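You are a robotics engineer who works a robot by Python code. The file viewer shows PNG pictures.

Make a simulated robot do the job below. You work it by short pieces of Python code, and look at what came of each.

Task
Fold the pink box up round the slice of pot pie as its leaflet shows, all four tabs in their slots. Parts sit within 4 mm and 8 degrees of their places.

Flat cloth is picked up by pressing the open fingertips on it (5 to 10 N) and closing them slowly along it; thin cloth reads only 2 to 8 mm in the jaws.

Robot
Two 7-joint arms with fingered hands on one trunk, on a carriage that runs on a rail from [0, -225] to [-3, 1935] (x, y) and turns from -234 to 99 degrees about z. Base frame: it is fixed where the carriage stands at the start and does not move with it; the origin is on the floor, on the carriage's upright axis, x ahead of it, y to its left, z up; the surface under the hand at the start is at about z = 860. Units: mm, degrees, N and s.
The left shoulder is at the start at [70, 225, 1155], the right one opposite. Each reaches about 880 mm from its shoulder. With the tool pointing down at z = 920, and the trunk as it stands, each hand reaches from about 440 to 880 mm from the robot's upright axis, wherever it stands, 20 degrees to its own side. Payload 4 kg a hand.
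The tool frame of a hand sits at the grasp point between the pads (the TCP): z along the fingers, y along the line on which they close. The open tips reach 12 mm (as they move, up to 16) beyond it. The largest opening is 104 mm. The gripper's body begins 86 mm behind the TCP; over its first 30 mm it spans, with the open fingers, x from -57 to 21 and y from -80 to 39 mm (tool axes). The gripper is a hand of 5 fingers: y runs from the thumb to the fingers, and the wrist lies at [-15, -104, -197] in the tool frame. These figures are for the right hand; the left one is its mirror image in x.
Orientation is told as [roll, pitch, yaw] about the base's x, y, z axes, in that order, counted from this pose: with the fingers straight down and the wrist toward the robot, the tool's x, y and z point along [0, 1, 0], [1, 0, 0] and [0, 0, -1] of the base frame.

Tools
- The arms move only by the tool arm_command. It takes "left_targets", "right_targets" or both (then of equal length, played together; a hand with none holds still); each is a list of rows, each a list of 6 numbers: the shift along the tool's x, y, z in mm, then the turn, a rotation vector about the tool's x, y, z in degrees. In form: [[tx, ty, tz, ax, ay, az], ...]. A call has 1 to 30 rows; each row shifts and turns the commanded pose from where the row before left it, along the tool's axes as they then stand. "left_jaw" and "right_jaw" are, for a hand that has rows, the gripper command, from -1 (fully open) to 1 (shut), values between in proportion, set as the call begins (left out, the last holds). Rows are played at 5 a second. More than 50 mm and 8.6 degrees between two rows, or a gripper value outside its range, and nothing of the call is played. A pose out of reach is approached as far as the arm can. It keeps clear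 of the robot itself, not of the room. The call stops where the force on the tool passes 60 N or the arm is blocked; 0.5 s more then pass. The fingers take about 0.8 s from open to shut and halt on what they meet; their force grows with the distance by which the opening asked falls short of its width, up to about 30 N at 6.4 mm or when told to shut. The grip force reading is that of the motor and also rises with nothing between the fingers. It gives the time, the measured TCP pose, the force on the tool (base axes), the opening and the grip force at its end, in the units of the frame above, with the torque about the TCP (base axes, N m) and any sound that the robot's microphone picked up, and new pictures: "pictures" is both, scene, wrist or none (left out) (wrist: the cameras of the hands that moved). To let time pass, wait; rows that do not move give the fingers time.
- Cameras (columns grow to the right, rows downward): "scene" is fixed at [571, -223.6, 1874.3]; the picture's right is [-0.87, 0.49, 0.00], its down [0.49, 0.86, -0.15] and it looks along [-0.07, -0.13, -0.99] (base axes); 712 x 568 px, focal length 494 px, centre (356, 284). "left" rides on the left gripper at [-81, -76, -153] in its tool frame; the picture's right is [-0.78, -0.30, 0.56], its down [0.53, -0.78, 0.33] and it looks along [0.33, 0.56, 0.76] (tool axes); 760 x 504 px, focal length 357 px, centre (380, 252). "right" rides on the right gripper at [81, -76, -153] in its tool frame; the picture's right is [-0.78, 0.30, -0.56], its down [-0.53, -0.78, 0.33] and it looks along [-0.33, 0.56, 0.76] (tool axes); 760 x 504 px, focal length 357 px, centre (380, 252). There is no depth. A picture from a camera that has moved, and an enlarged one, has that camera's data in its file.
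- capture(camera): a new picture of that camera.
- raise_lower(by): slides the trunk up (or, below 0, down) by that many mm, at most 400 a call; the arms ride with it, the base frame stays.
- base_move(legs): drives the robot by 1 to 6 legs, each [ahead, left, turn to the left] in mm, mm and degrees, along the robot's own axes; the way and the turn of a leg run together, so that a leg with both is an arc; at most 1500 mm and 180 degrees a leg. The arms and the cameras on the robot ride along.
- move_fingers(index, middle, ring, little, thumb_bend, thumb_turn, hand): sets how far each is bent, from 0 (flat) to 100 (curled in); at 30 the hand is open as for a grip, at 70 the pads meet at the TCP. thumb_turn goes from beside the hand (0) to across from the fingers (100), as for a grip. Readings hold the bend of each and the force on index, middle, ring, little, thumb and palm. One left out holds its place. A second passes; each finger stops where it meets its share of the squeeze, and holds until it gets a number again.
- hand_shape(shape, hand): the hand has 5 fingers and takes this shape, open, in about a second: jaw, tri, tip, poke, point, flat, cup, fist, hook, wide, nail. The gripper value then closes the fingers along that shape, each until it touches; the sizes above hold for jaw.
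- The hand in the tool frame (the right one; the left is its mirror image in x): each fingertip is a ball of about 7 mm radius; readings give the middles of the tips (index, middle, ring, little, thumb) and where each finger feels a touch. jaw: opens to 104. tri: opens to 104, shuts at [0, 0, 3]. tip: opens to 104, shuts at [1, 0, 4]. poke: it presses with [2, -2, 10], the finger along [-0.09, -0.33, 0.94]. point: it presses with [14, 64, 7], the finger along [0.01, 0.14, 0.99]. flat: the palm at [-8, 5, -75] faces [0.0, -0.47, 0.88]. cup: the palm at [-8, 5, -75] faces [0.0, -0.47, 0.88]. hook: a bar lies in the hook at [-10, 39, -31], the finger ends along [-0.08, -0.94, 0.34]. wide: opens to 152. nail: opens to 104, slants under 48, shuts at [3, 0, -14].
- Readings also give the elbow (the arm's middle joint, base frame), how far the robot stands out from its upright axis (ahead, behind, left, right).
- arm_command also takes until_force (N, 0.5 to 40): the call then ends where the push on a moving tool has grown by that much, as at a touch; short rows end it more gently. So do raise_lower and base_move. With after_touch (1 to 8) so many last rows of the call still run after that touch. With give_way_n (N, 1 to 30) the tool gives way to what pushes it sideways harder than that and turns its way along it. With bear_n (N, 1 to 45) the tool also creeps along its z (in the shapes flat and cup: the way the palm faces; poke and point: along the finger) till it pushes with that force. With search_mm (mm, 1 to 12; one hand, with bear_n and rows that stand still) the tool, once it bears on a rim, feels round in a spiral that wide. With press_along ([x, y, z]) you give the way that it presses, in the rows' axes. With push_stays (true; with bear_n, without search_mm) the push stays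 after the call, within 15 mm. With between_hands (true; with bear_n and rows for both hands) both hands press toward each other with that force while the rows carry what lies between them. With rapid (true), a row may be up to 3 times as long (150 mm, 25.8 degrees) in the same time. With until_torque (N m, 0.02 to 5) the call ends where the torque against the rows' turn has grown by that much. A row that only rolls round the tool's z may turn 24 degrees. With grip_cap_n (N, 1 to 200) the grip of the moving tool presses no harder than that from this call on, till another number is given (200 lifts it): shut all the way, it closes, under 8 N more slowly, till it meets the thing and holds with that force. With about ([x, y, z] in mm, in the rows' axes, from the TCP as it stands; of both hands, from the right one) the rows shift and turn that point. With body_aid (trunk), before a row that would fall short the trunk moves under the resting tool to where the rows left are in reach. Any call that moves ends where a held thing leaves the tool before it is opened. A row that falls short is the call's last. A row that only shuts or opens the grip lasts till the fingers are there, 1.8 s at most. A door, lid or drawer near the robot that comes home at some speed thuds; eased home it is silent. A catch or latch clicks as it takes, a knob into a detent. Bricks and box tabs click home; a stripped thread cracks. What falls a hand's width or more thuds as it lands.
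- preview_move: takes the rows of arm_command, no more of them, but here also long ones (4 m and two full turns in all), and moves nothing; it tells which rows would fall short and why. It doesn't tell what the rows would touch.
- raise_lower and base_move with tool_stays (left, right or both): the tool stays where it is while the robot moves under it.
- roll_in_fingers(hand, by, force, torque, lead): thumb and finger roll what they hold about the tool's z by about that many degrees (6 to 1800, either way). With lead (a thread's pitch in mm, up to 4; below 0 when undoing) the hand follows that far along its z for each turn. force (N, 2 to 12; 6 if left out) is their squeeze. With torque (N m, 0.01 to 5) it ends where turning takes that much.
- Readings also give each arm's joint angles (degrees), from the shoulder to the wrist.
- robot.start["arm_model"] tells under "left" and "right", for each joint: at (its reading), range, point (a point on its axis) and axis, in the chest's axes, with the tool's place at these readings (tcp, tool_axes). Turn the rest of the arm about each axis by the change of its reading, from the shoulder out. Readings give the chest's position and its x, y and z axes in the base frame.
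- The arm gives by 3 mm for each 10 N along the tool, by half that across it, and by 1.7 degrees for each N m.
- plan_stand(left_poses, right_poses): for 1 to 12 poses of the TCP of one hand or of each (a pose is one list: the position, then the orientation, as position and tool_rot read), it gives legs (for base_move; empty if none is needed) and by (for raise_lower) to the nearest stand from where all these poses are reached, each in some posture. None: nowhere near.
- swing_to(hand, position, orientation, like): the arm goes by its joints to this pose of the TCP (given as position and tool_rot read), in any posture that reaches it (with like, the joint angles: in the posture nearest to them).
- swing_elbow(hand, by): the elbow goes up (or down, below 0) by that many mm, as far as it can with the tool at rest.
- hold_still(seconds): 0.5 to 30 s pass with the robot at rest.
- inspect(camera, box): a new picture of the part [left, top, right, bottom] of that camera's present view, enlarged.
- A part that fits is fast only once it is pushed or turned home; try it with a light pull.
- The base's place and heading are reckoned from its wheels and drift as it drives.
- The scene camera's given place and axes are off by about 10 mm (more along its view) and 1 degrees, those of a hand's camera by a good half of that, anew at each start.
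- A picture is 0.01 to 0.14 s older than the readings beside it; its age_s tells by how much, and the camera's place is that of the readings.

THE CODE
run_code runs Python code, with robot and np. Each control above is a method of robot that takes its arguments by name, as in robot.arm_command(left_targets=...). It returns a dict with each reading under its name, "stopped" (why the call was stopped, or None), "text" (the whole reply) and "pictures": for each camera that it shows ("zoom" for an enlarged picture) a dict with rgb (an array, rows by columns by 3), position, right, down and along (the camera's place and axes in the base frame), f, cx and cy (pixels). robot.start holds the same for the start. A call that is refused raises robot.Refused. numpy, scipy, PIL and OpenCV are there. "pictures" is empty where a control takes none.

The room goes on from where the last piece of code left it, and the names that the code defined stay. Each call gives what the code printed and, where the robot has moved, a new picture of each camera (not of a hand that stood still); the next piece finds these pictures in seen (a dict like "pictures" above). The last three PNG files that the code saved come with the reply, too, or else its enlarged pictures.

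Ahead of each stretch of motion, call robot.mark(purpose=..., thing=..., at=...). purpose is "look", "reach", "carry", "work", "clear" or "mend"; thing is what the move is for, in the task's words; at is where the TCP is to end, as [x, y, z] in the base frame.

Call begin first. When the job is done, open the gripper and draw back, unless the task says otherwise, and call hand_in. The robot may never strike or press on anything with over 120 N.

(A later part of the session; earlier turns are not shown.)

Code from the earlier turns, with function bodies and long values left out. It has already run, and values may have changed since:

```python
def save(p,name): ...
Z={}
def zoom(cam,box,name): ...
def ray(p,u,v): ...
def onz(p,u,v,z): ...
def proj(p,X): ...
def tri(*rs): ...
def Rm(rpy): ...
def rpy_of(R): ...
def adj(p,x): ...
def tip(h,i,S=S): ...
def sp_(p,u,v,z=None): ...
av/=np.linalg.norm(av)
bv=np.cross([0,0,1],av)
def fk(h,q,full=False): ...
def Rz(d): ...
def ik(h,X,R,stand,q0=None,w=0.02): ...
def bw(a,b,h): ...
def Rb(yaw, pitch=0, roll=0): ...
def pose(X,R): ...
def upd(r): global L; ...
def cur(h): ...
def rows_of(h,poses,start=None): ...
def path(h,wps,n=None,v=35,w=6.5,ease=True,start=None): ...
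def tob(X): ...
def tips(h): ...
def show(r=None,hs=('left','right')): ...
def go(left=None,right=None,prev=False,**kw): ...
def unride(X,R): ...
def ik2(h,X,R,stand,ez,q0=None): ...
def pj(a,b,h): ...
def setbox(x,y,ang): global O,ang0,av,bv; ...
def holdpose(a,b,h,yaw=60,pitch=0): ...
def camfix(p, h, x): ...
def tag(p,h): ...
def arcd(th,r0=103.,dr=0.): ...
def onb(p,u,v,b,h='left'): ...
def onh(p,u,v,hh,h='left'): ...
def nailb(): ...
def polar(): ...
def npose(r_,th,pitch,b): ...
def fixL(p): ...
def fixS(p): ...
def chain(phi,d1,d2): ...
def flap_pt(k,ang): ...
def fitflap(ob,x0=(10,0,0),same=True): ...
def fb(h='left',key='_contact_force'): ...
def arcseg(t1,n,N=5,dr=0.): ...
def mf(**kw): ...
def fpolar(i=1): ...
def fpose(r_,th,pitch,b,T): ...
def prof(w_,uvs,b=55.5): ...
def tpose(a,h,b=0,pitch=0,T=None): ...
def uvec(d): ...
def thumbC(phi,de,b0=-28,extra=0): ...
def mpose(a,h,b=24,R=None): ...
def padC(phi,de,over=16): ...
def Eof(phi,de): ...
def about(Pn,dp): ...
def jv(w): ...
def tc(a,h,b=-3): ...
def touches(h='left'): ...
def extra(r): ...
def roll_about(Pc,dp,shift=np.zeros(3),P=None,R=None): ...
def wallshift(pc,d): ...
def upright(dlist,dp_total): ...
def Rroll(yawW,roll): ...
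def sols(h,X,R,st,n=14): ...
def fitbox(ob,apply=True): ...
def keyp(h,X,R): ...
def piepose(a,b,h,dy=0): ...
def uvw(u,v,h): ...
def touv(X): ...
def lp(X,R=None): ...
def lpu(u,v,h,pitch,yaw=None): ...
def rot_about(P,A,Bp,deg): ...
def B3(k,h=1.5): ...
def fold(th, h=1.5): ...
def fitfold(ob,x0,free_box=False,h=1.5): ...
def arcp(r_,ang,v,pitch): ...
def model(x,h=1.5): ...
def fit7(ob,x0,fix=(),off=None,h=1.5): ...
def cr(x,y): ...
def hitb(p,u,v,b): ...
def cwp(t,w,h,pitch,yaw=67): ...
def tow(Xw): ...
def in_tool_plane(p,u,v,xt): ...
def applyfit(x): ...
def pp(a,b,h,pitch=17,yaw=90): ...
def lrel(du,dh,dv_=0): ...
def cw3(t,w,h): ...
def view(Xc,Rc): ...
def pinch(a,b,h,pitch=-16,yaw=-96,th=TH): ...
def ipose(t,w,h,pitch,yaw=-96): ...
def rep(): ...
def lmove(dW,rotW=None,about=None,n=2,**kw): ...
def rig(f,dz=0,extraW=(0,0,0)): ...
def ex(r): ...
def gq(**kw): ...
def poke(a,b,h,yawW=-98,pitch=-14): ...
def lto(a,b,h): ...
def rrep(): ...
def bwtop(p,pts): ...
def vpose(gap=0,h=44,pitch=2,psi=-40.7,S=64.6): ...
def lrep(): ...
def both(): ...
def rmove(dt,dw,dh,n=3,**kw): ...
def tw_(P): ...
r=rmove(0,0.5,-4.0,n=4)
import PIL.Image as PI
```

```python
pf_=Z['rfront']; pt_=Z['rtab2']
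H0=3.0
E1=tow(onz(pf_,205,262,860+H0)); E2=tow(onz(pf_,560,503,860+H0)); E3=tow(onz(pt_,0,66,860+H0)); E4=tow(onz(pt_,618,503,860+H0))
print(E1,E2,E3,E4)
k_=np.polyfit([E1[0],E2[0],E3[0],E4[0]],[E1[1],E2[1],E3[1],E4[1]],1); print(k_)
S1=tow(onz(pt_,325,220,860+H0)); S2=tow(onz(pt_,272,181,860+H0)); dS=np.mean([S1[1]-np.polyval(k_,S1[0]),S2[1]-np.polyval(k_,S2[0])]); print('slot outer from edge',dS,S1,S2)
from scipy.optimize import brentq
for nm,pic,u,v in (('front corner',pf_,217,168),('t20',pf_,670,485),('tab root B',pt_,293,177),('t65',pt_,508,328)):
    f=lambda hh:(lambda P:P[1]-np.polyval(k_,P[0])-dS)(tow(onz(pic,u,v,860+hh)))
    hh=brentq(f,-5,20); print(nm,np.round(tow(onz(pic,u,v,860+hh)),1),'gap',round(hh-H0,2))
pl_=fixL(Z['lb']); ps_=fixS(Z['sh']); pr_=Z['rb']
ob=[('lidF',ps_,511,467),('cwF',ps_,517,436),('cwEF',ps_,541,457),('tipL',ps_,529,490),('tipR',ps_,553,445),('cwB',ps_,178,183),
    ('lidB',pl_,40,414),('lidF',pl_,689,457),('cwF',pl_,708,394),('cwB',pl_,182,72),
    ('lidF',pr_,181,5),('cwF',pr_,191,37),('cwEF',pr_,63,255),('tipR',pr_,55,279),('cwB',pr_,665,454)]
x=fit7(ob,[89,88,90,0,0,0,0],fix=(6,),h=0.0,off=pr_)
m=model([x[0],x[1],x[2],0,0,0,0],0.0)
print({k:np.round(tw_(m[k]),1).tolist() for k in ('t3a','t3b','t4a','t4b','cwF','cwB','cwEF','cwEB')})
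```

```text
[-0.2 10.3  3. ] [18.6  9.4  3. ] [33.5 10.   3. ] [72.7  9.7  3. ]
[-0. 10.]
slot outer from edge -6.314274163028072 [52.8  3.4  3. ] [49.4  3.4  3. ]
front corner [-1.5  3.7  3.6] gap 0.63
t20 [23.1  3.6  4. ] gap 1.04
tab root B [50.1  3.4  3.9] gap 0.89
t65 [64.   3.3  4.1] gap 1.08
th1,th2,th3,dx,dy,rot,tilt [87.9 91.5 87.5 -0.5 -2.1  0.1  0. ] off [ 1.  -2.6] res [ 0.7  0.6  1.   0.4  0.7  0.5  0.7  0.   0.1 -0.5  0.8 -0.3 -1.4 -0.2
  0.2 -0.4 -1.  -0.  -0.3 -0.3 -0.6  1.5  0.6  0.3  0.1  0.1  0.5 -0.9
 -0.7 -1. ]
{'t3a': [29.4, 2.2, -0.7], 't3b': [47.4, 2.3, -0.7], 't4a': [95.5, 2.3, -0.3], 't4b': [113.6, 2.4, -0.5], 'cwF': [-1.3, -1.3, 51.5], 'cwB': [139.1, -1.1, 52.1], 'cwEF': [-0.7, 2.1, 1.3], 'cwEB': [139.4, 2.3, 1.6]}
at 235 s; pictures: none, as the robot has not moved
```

```python
o0=np.array(cw3(0,0,0)); Tt=np.array(cw3(1,0,0))-o0; Tw=np.array(cw3(0,1,0))-o0; Th=np.array([0,0,1.])
Pr,Rr=cur('right')
def rrows(steps):
    return [list(Rr.T@(s[0]*Tt+s[1]*Tw+s[2]*Th))+[0,0,0] for s in steps]
steps=[(0,3,0.5),(0,2,9),(0,0,13),(0,-1.5,12),(-0.5,-6,6),(-0.5,-9,1.5),(0,-4,-1.5)]
print(np.sum(steps,0)+np.array([107,11.3,25.7]))
end=Pr+sum(s[0]*Tt+s[1]*Tw+s[2]*Th for s in steps)
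robot.mark(purpose='work',thing='closing wall: press the rear tab home (step 7)',at=[float(v) for v in end+np.array([0,0,-9])])
r=robot.arm_command(right_targets=rrows(steps)); upd(r); last=r; ex(r)
both(); zoom('right',[270,90,490,236],'rtab')
```

```text
[106.   -4.2  66.2]
stopped: None t 236.5 {}
right twh [103.3   0.6  60.4] nominal [104.1  -3.1  67. ] [0.0, 0.0, 0.0, 0.0, 0.0, 0.0] [-1.0, 0.3, 0.5] []
index [ 7.   5.8 44.1] middle [17.7 18.9 46. ] thumb uvh [ 8.9 29.9 43.3] [0.7, 0.1, 0.0, 0.1, 0.5, 0.1] 50.2 [-5.6, 32.2, 4.9] [0.7, -34.5, 3.5]
at 236 s; pictures: scene, right, lb.png, sh.png, rtab.png
```

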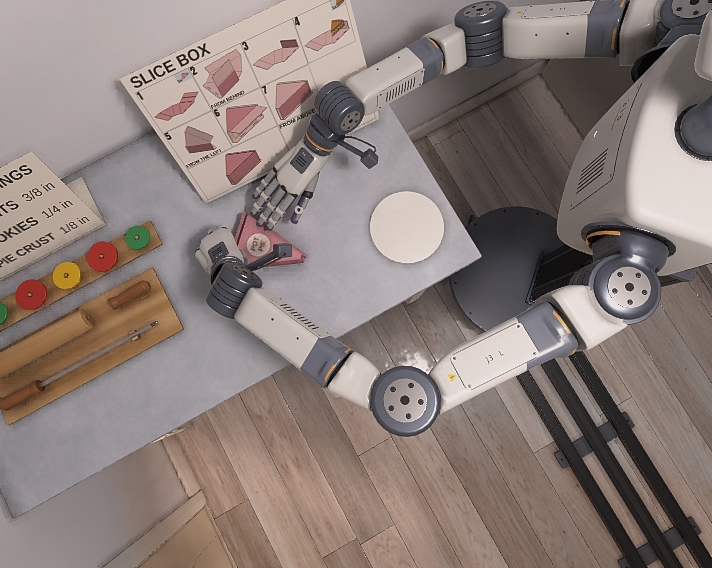

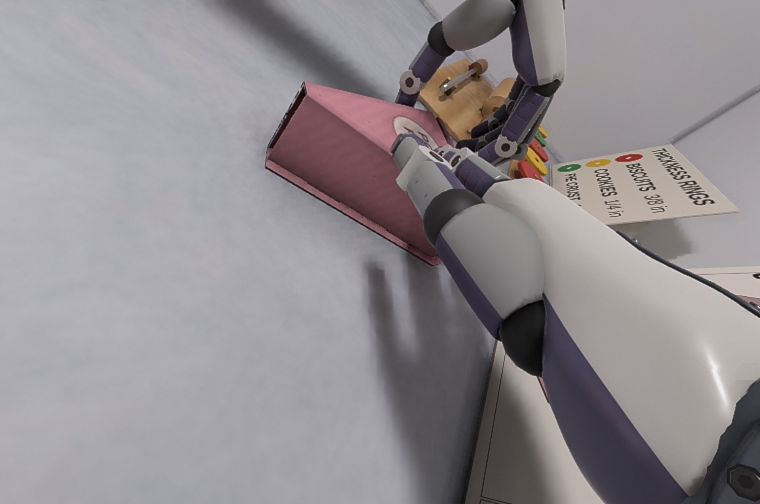

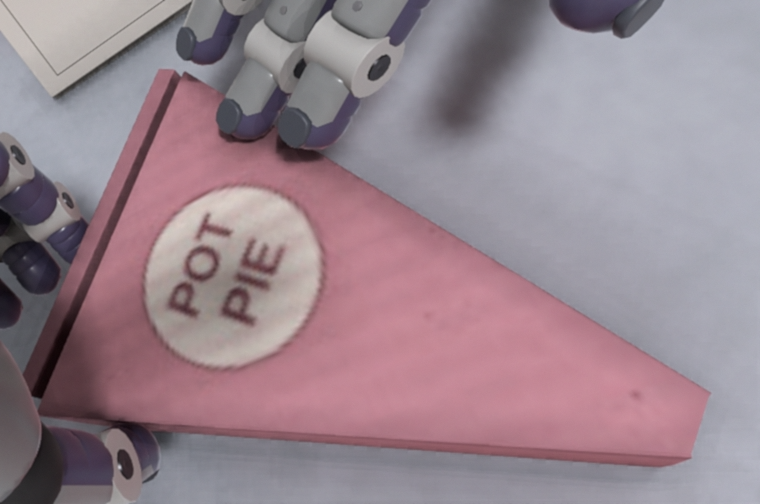

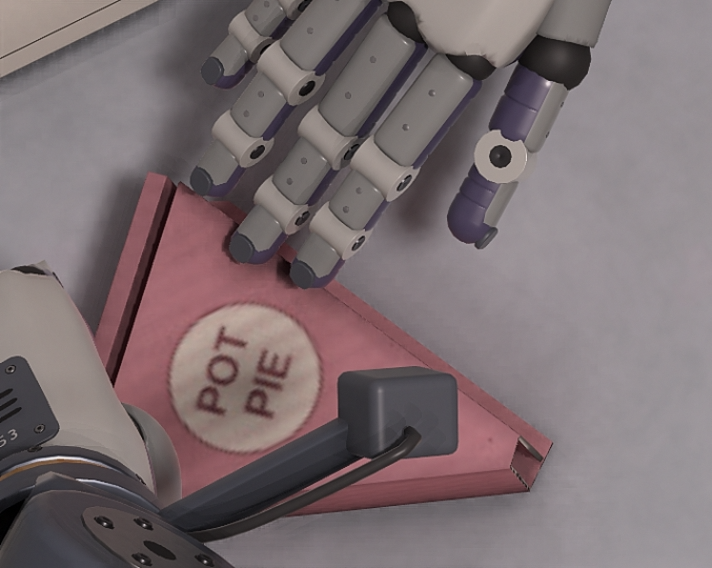

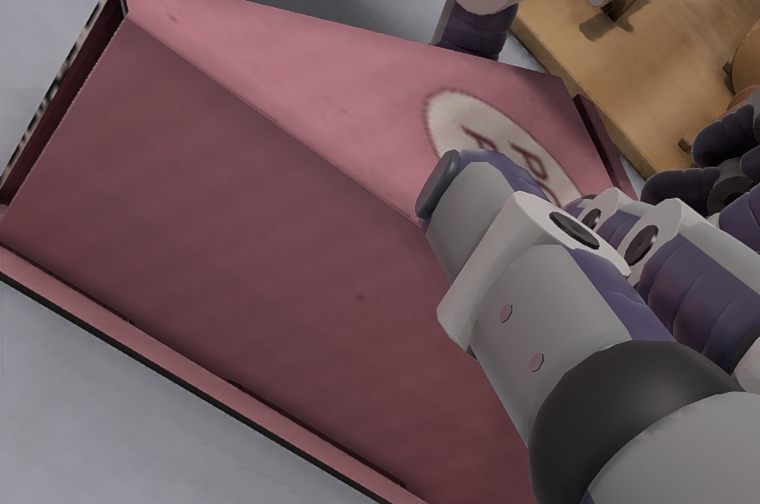

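```python
zoom('right',[375,222,447,270],'rtab2'); zoom('right',[290,165,362,213],'rfront'); print(r['right_fingertips'],r['right_bend'])
print([np.round(tow(t_),1).tolist() for t_ in tips('right')])
```

```text
[[12.5, 96.0, -25.5], [-10.6, 101.8, -14.4], [-31.6, 98.6, -23.1], [-54.2, 72.9, -32.5], [39.5, 55.9, -46.8]] [0.0, 2.0, 0.0, 3.0, 70.0, 0.0]
[[79.4, 5.9, 69.8], [103.3, 0.6, 60.4], [123.5, 8.2, 68.2], [142.6, 38.0, 71.5], [47.2, 46.2, 81.2]]
at 236 s; pictures: rtab2.png, rfront.png
```

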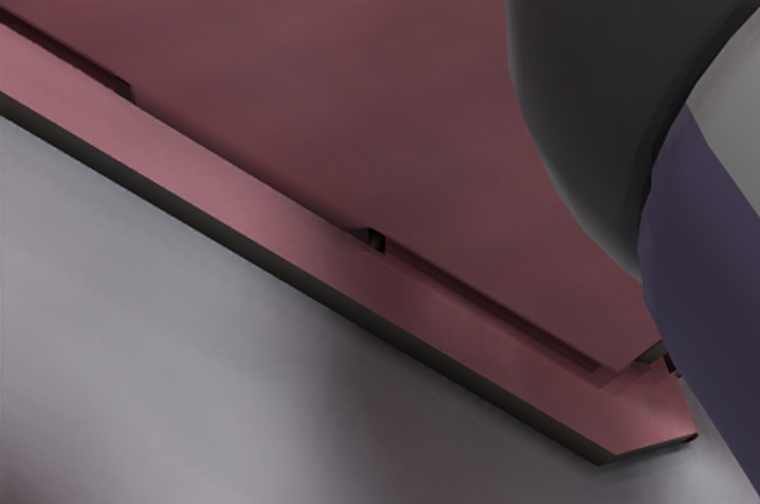

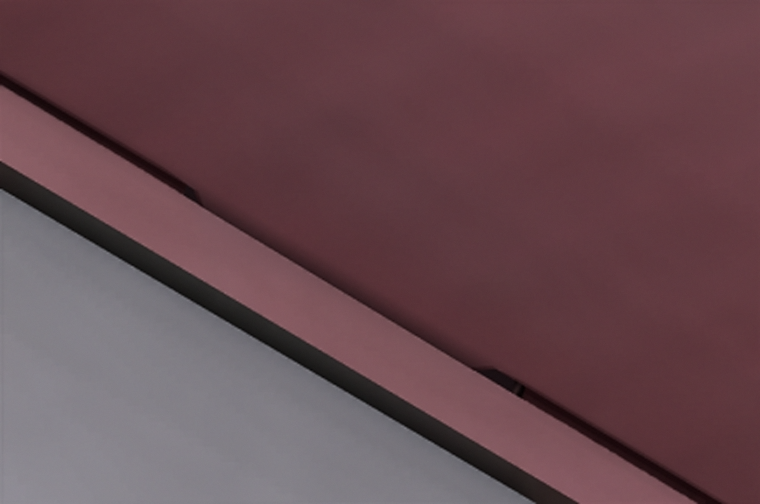

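```python
steps=[(0.5,-3,-1),(0.5,-2,-2.5),(0,0,-2.5),(0,0,-2.5),(0,0,-2),(0,0,-2),(0,0,-2),(0,0,-2)]
r=robot.arm_command(right_targets=rrows(steps),until_force=4.0); upd(r); last=r; ex(r)
print(r['right_contact_force'],r['right_finger forces'],[np.round(tow(t_),1).tolist() for t_ in tips('right')])
both(); zoom('right',[270,70,490,216],'rtab'); zoom('right',[365,200,455,260],'rtab2')
```

```text
stopped: stopped in row 8 (right hand): the force on the tool changed by as much as was asked; the commanded pose now lies on the row's line, as far along as the tool got t 238.9 {'heard': 'click'}
[-0.4, 0.8, 2.7] [1.6, 1.2, 0.3, 0.0, 0.0, 0.0] [[82.7, -0.1, 58.5], [106.5, -9.7, 57.7], [127.0, 3.1, 57.7], [145.5, 30.4, 60.0], [49.7, 40.5, 68.8]]
right twh [106.5  -9.7  57.7] nominal [106.6  -9.1  55.8] [1.6, 1.2, 0.3, 0.0, 0.0, 0.0] [-0.4, 0.8, 2.7] [array([82.6, -0.2, 52.4]), array([106.6, -10.3,  52.1]), array([127.6,   2.1,  51.8]), None, None]
index [ 7.   5.4 43.8] middle [17.6 18.6 45.8] thumb uvh [ 7.9 30.  43.1] [1.0, 0.0, 0.0, 0.0, 0.6, 0.0] 50.2 [-5.6, 32.2, 4.9] [0.5, -33.8, 3.3]
at 239 s; pictures: scene, right, sh.png, rtab.png, rtab2.png
```

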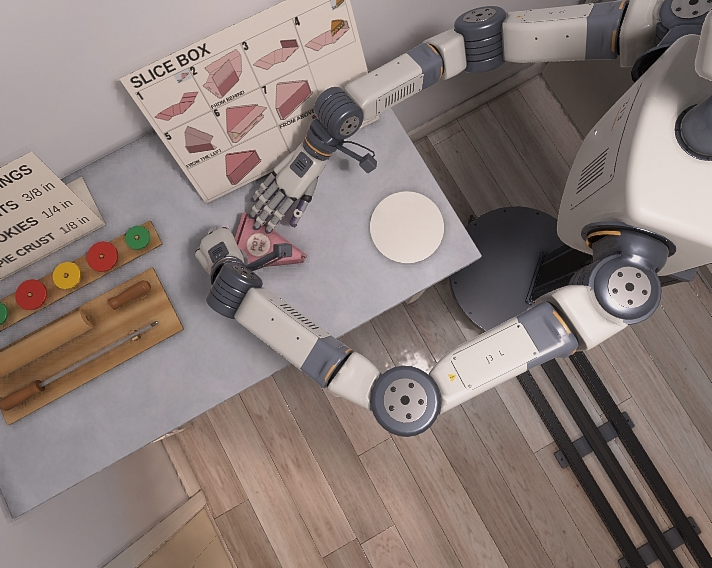

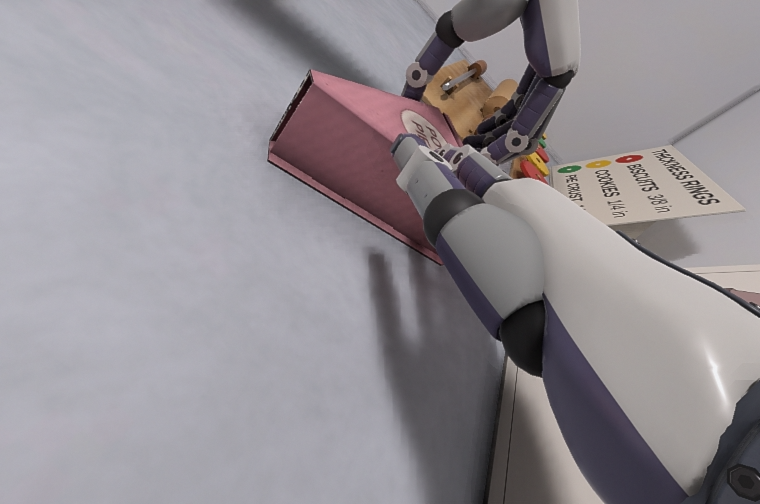

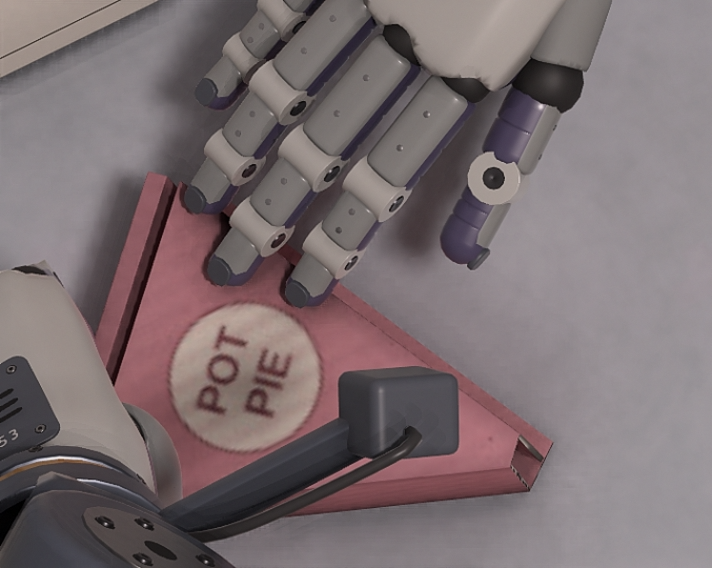

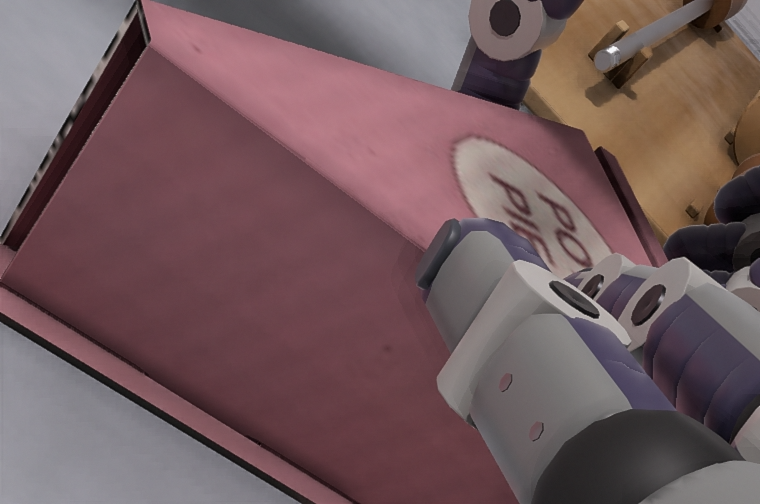

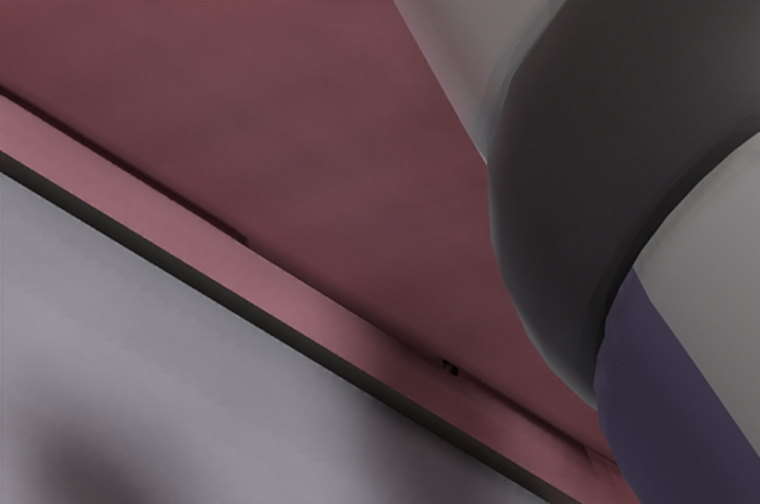

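```python
Pl,Rl_=cur('left'); Pr,Rr=cur('right')
away=0.75*av[:2]+0.66*bv[:2]; away=np.array([away[0],away[1],0]); print(away)
lw_=[away*4+[0,0,1],away*4+[0,0,10],[1,3,22],[0,12,28],[-2,20,28],[-3,24,22],[-3,20,12],[-2,10,5]]
rw_=[[-0.5,0,5],[-3,-1,13],[-8,-1,22],[-13,0,26],[-16,2,24],[-15,3,18],[-10,2,10],[-5,1,4]]
lrows=[list(Rl_.T@np.array(d_,float))+[0,0,0] for d_ in lw_]; rrows_=[list(Rr.T@np.array(d_,float))+[0,0,0] for d_ in rw_]
pv=robot.preview_move(left_targets=lrows,right_targets=rrows_); print(pv['text'][:600])
print(Pl+np.sum([np.array(d_,float) for d_ in lw_],0),Pr+np.sum(rw_,0))
```

```text
[ 1.  -0.1  0. ]
every row is in reach
left fingertips at the last pose, as now bent (base frame): [[700.0, -465.0, 1033.0], [717.0, -463.0, 1033.0], [732.0, -456.0, 1037.0], [748.0, -456.0, 1049.0], [701.0, -398.0, 1032.0]]
right fingertips at the last pose, as now bent (base frame): [[556.0, -525.0, 1037.0], [574.0, -544.0, 1038.0], [570.0, -568.0, 1038.0], [552.0, -595.0, 1041.0], [505.0, -511.0, 1050.0]]
[ 702.7 -431.6 1035.6] [ 473.6 -562.8  991.9]
at 239 s; pictures: scene
```

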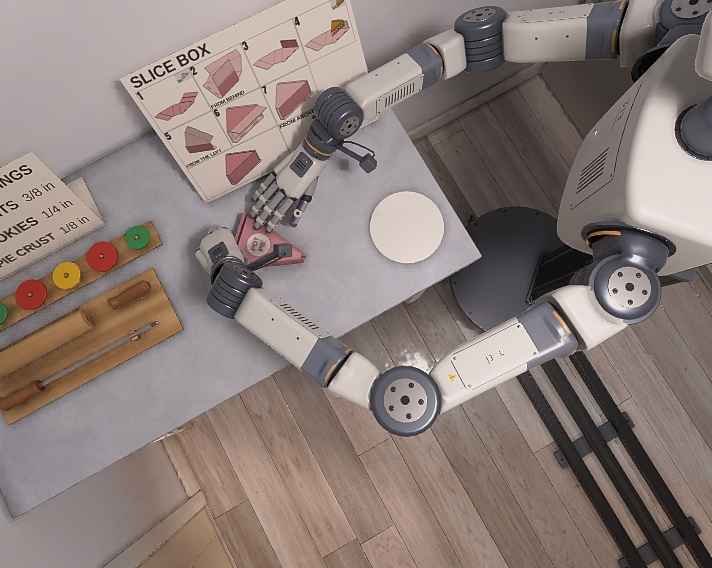

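```python
robot.mark(purpose='clear',thing='closed pink box',at=[474.,-563.,992.])
r=robot.arm_command(left_targets=lrows,right_targets=rrows_,left_jaw=-1,right_jaw=-1); upd(r); last=r; ex(r)
print(r['left_position'],r['right_position'],r['left_grip_width'])
zoom('scene',[220,195,320,275],'sh')
for cam,nm in (('left','lb'),('right','rb')):
    pc_=robot.capture(camera=cam)['pictures'][cam]
    uv_=np.array([proj(pc_,np.array(bw(a_,b_,h_))) for a_,b_,h_ in ((0,60,0),(0,-65,0),(0,60,52),(0,-60,52),(-142,0,0),(-142,0,52))])
    print(cam,uv_.min(0),uv_.max(0))
    c_=(uv_.min(0)+uv_.max(0))/2; hw=max((uv_.max(0)-uv_.min(0))[0]/2,(uv_.max(0)-uv_.min(0))[1]/2*1.508)+15
    box=[max(0,c_[0]-hw),max(0,c_[1]-hw/1.508),min(760,c_[0]+hw),min(504,c_[1]+hw/1.508)]
    zoom(cam,[int(v) for v in box],nm)
```

```text
stopped: None t 241.0 {}
[704.5, -431.4, 1037.5] [477.3, -562.3, 992.6] 94.7
left [413.1 172.2] [613.7 299.5]
right [262.2 177.9] [417.2 289.8]
at 242 s; pictures: scene, right, left, sh.png, lb.png, rb.png
```

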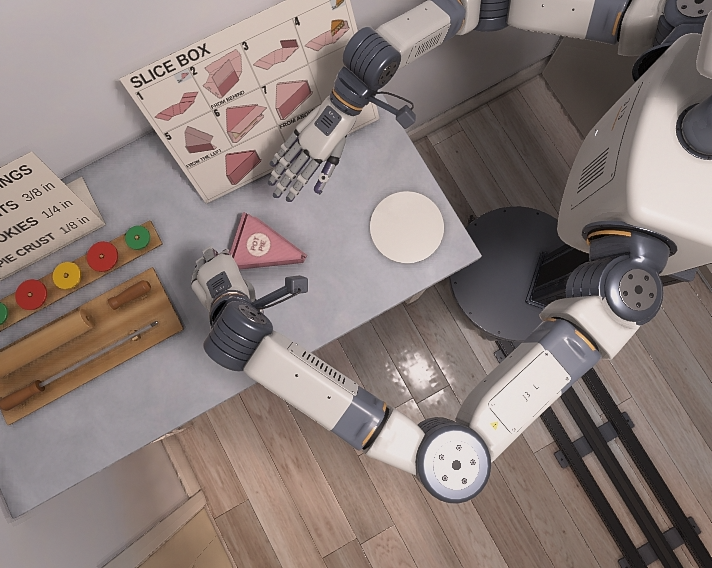

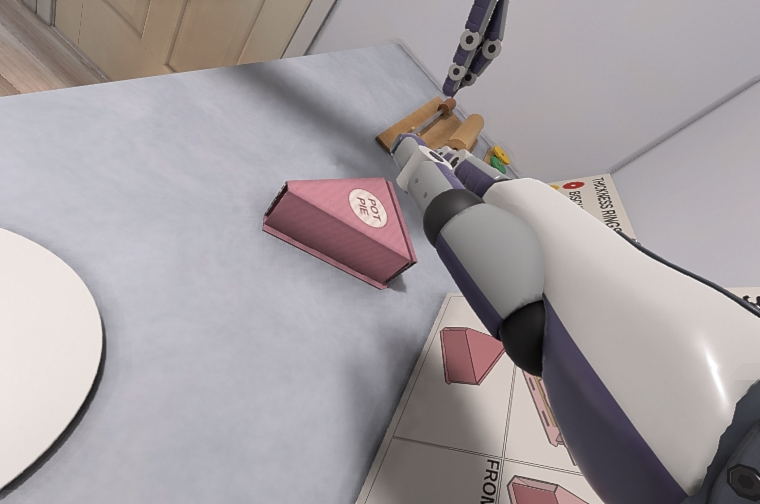

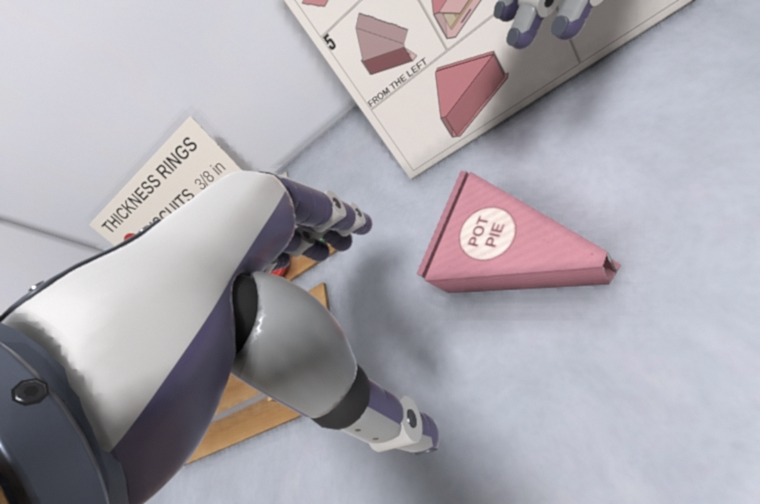

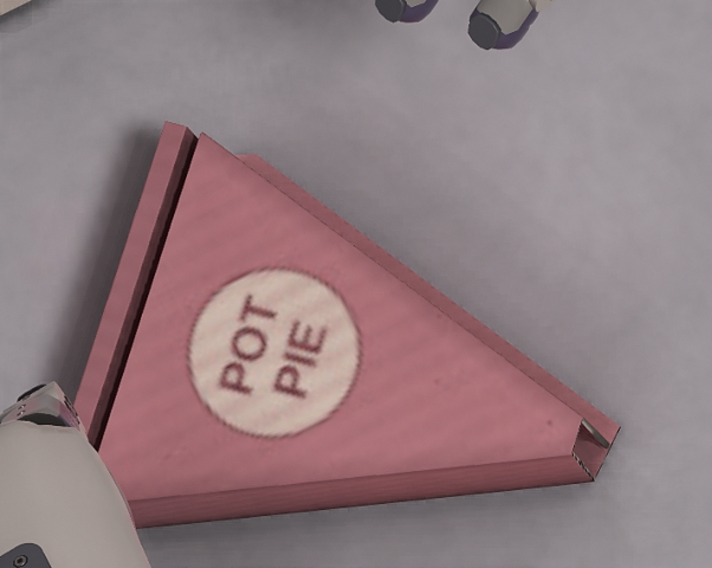

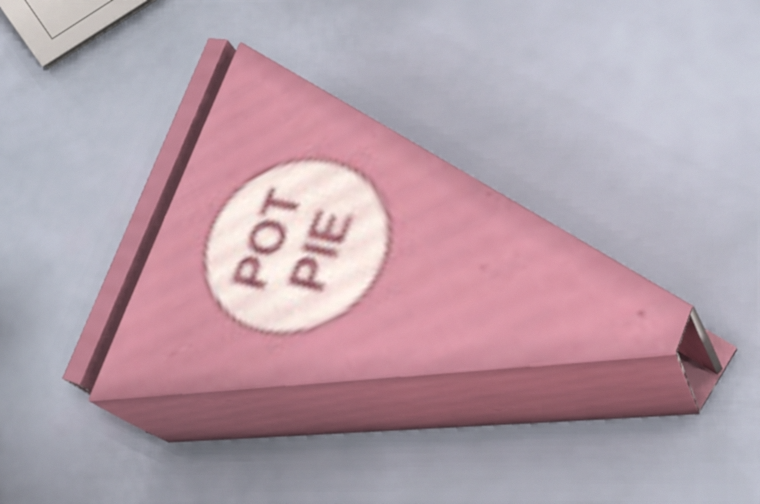

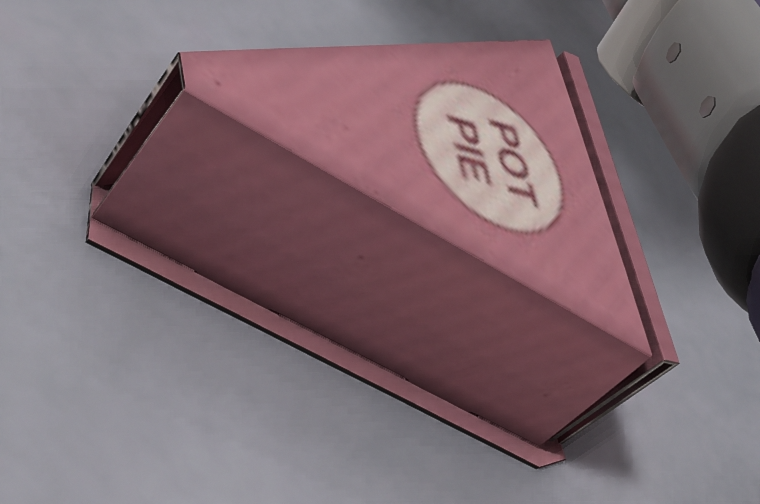

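```python
pl_=fixL(Z['lb']); ps_=fixS(Z['sh']); pr_=Z['rb']
ob=[('lidB',pl_,91,401),('cwB',pl_,240,42),('cwF',pl_,693,308),('lidF',pl_,677,354),('sideB',pl_,167,441),('tipL',pl_,699,413),('tipR',pl_,737,350),('cwEF',pl_,720,369),
    ('cwB',ps_,202,132),('cwF',ps_,582,419),('lidF',ps_,574,454),('tipL',ps_,595,481),('tipR',ps_,620,429),('cwEF',ps_,608,447),
    ('lidB',pr_,549,40),('cwB',pr_,651,357),('lidF',pr_,181,52),('cwF',pr_,186,90),('cwEF',pr_,96,219),('tipR',pr_,86,240),('cwEB',pr_,541,448)]
x=fit7(ob,[89,90,90,0,0,0,0],fix=(6,),h=0.0,off=pr_)
m=model(x,0.0)
for nm,pic,pts_ in (('left',pl_,dict(bwTRo=(208,38),bwTR=(228,39),bwTLo=(64,378),bwTL=(82,386),cwB=(240,42),lidB=(91,401))),
                    ('scene',ps_,dict(bwTRo=(166,121),bwTR=(187,125),cwB=(202,132))),
                    ('right',pr_,dict(bwTRo=(679,362),bwTR=(665,362),bwTLo=(578,55),bwTL=(564,51),cwB=(651,357),lidB=(549,40)))):
    print(nm,{k:(np.round(np.array(tob(onz(pic,u,v,860+51.5)))[:2]-m[k][:2],1)).tolist() for k,(u,v) in pts_.items()})
zoom('right',[365,240,425,296],'rback')
```

```text
th1,th2,th3,dx,dy,rot,tilt [88.5 91.1 87.8 -0.5 -1.8  0.1  0. ] off [0.5 0.1] res [-0.6 -0.2 -0.7 -0.3 -0.5 -0.2  0.4 -0.1  0.4 -0.   0.7 -0.   0.3  0.1
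  0.1  0.  -0.3  0.4  0.2  0.3  0.2  0.4 -0.   0.1  0.1 -0.1  0.  -0.6
 -0.   1.6 -0.1 -0.7 -0.3  0.7  0.7 -0.6  0.1 -0.3  0.8 -0.3 -1.1 -0.4]
left {'bwTRo': [2.7, 0.5], 'bwTR': [2.2, 0.2], 'bwTLo': [2.1, -0.3], 'bwTL': [1.6, 0.2], 'cwB': [-0.7, 0.1], 'lidB': [-1.6, 0.2]}
scene {'bwTRo': [3.4, -0.1], 'bwTR': [3.4, -0.6], 'cwB': [-0.1, -0.5]}
right {'bwTRo': [4.6, 0.3], 'bwTR': [4.9, -0.6], 'bwTLo': [3.8, 2.0], 'bwTL': [3.9, 1.5], 'cwB': [1.0, -0.5], 'lidB': [-0.1, 0.9]}
at 244 s; pictures: rback.png
```

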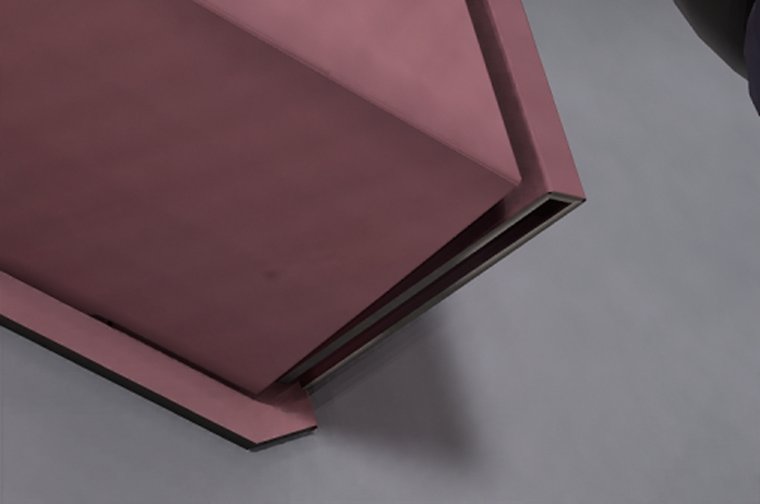

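```python
zoom('right',[375,255,425,288],'rback'); zoom('left',[445,160,490,190],'lb2'); zoom('left',[405,255,460,295],'ltip')
pq=Z['rback']; print(np.round(tob(pq['position']),1), np.round(tob(pl_['position']),1), np.round(tob(ps_['position']),1))
```

```text
[-270.2 -216.5  264.2] [-192.6   87.3  324.9] [-312.8  156.6 1032.7]
at 246 s; pictures: rback.png, lb2.png, ltip.png
```

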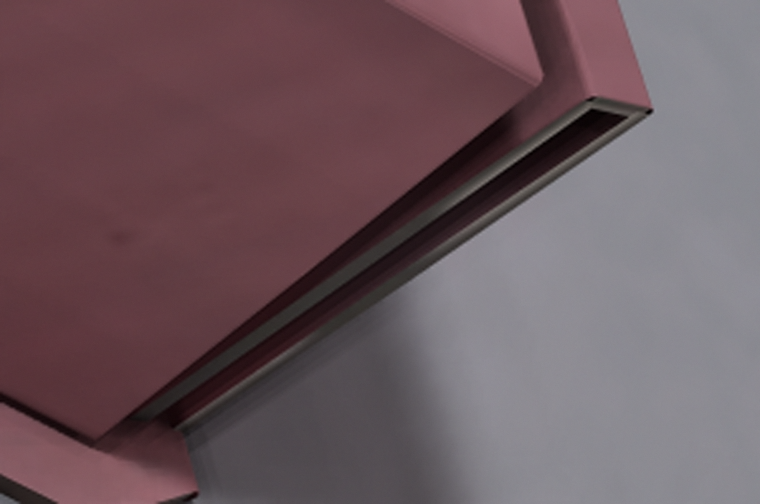

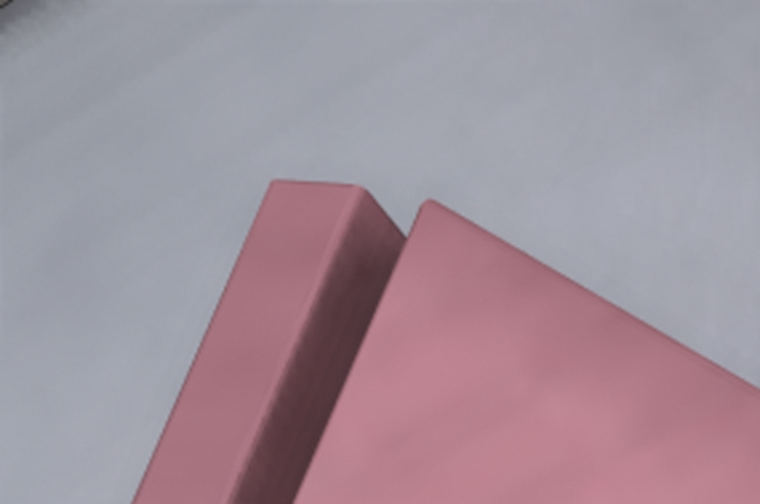

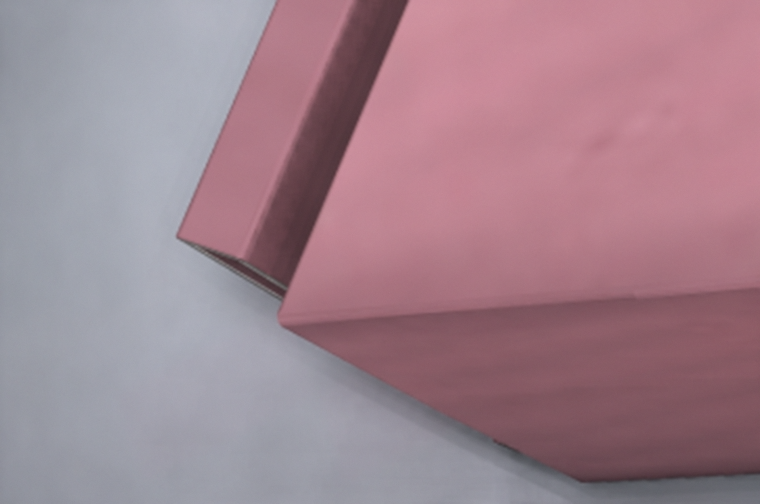

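```python
def onb(pic,u,v,b_):
    A_=np.array(tob(onz(pic,u,v,860.))); B_=np.array(tob(onz(pic,u,v,920.)))
    s_=(b_-A_[1])/(B_[1]-A_[1]); return A_+s_*(B_-A_)
for b_ in (-56,-57,-58):
    d_={k:onb(pq,u,v,b_) for k,(u,v) in dict(oT=(654,111),oB=(183,436),iT=(590,96),iB=(132,413),cT=(543,86),cB=(96,444)).items()}
    print(b_,{k:np.round(v[[0,2]],1).tolist() for k,v in d_.items()},
      'lean outer',round(np.degrees(np.arctan2(d_['oT'][0]-d_['oB'][0],d_['oT'][2]-d_['oB'][2])),1),'inner',round(np.degrees(np.arctan2(d_['iT'][0]-d_['iB'][0],d_['iT'][2]-d_['iB'][2])),1))
p2=fixL(Z['lb2']); p3=fixL(Z['ltip'])
for hh in (51.5,53):
  print(hh,[np.round(tob(onz(p2,u,v,860+hh)),1).tolist() for u,v in ((272,180),(362,186),(428,200))],[np.round(tob(onz(p3,u,v,860+hh)),1).tolist() for u,v in ((176,238),(243,259),(279,322))])
print('floor pts',[np.round(tob(onz(p3,u,v,860.5)),1).tolist() for u,v in ((582,482),(493,441),(520,455))])
```

```text
-56 {'oT': [4.9, 50.0], 'oB': [3.4, -1.4], 'iT': [-1.9, 50.3], 'iB': [-3.7, 1.0], 'cT': [-6.6, 50.5], 'cB': [-3.1, -4.1]} lean outer 1.7 inner 2.1
-57 {'oT': [3.2, 51.3], 'oB': [1.7, 0.2], 'iT': [-3.5, 51.7], 'iB': [-5.4, 2.6], 'cT': [-8.3, 51.8], 'cB': [-4.8, -2.4]} lean outer 1.7 inner 2.1
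-58 {'oT': [1.5, 52.6], 'oB': [0.0, 1.9], 'iT': [-5.2, 53.0], 'iB': [-7.0, 4.2], 'cT': [-9.9, 53.1], 'cB': [-6.5, -0.8]} lean outer 1.7 inner 2.1
51.5 [[0.7, -56.4, 51.5], [-5.5, -56.5, 51.5], [-10.2, -56.0, 51.5]] [[0.6, 53.6, 51.5], [-5.6, 53.4, 51.5], [-10.6, 56.8, 51.5]]
53 [[-0.3, -55.6, 53.0], [-6.5, -55.8, 53.0], [-11.2, -55.2, 53.0]] [[-0.4, 53.7, 53.0], [-6.6, 53.6, 53.0], [-11.6, 57.0, 53.0]]
floor pts [[-9.6, 55.1, 0.5], [-0.6, 54.4, 0.5], [-3.4, 54.8, 0.5]]
at 246 s; pictures: none, as the robot has not moved
```

Request:
hand_in()

```text
Handed in.
```

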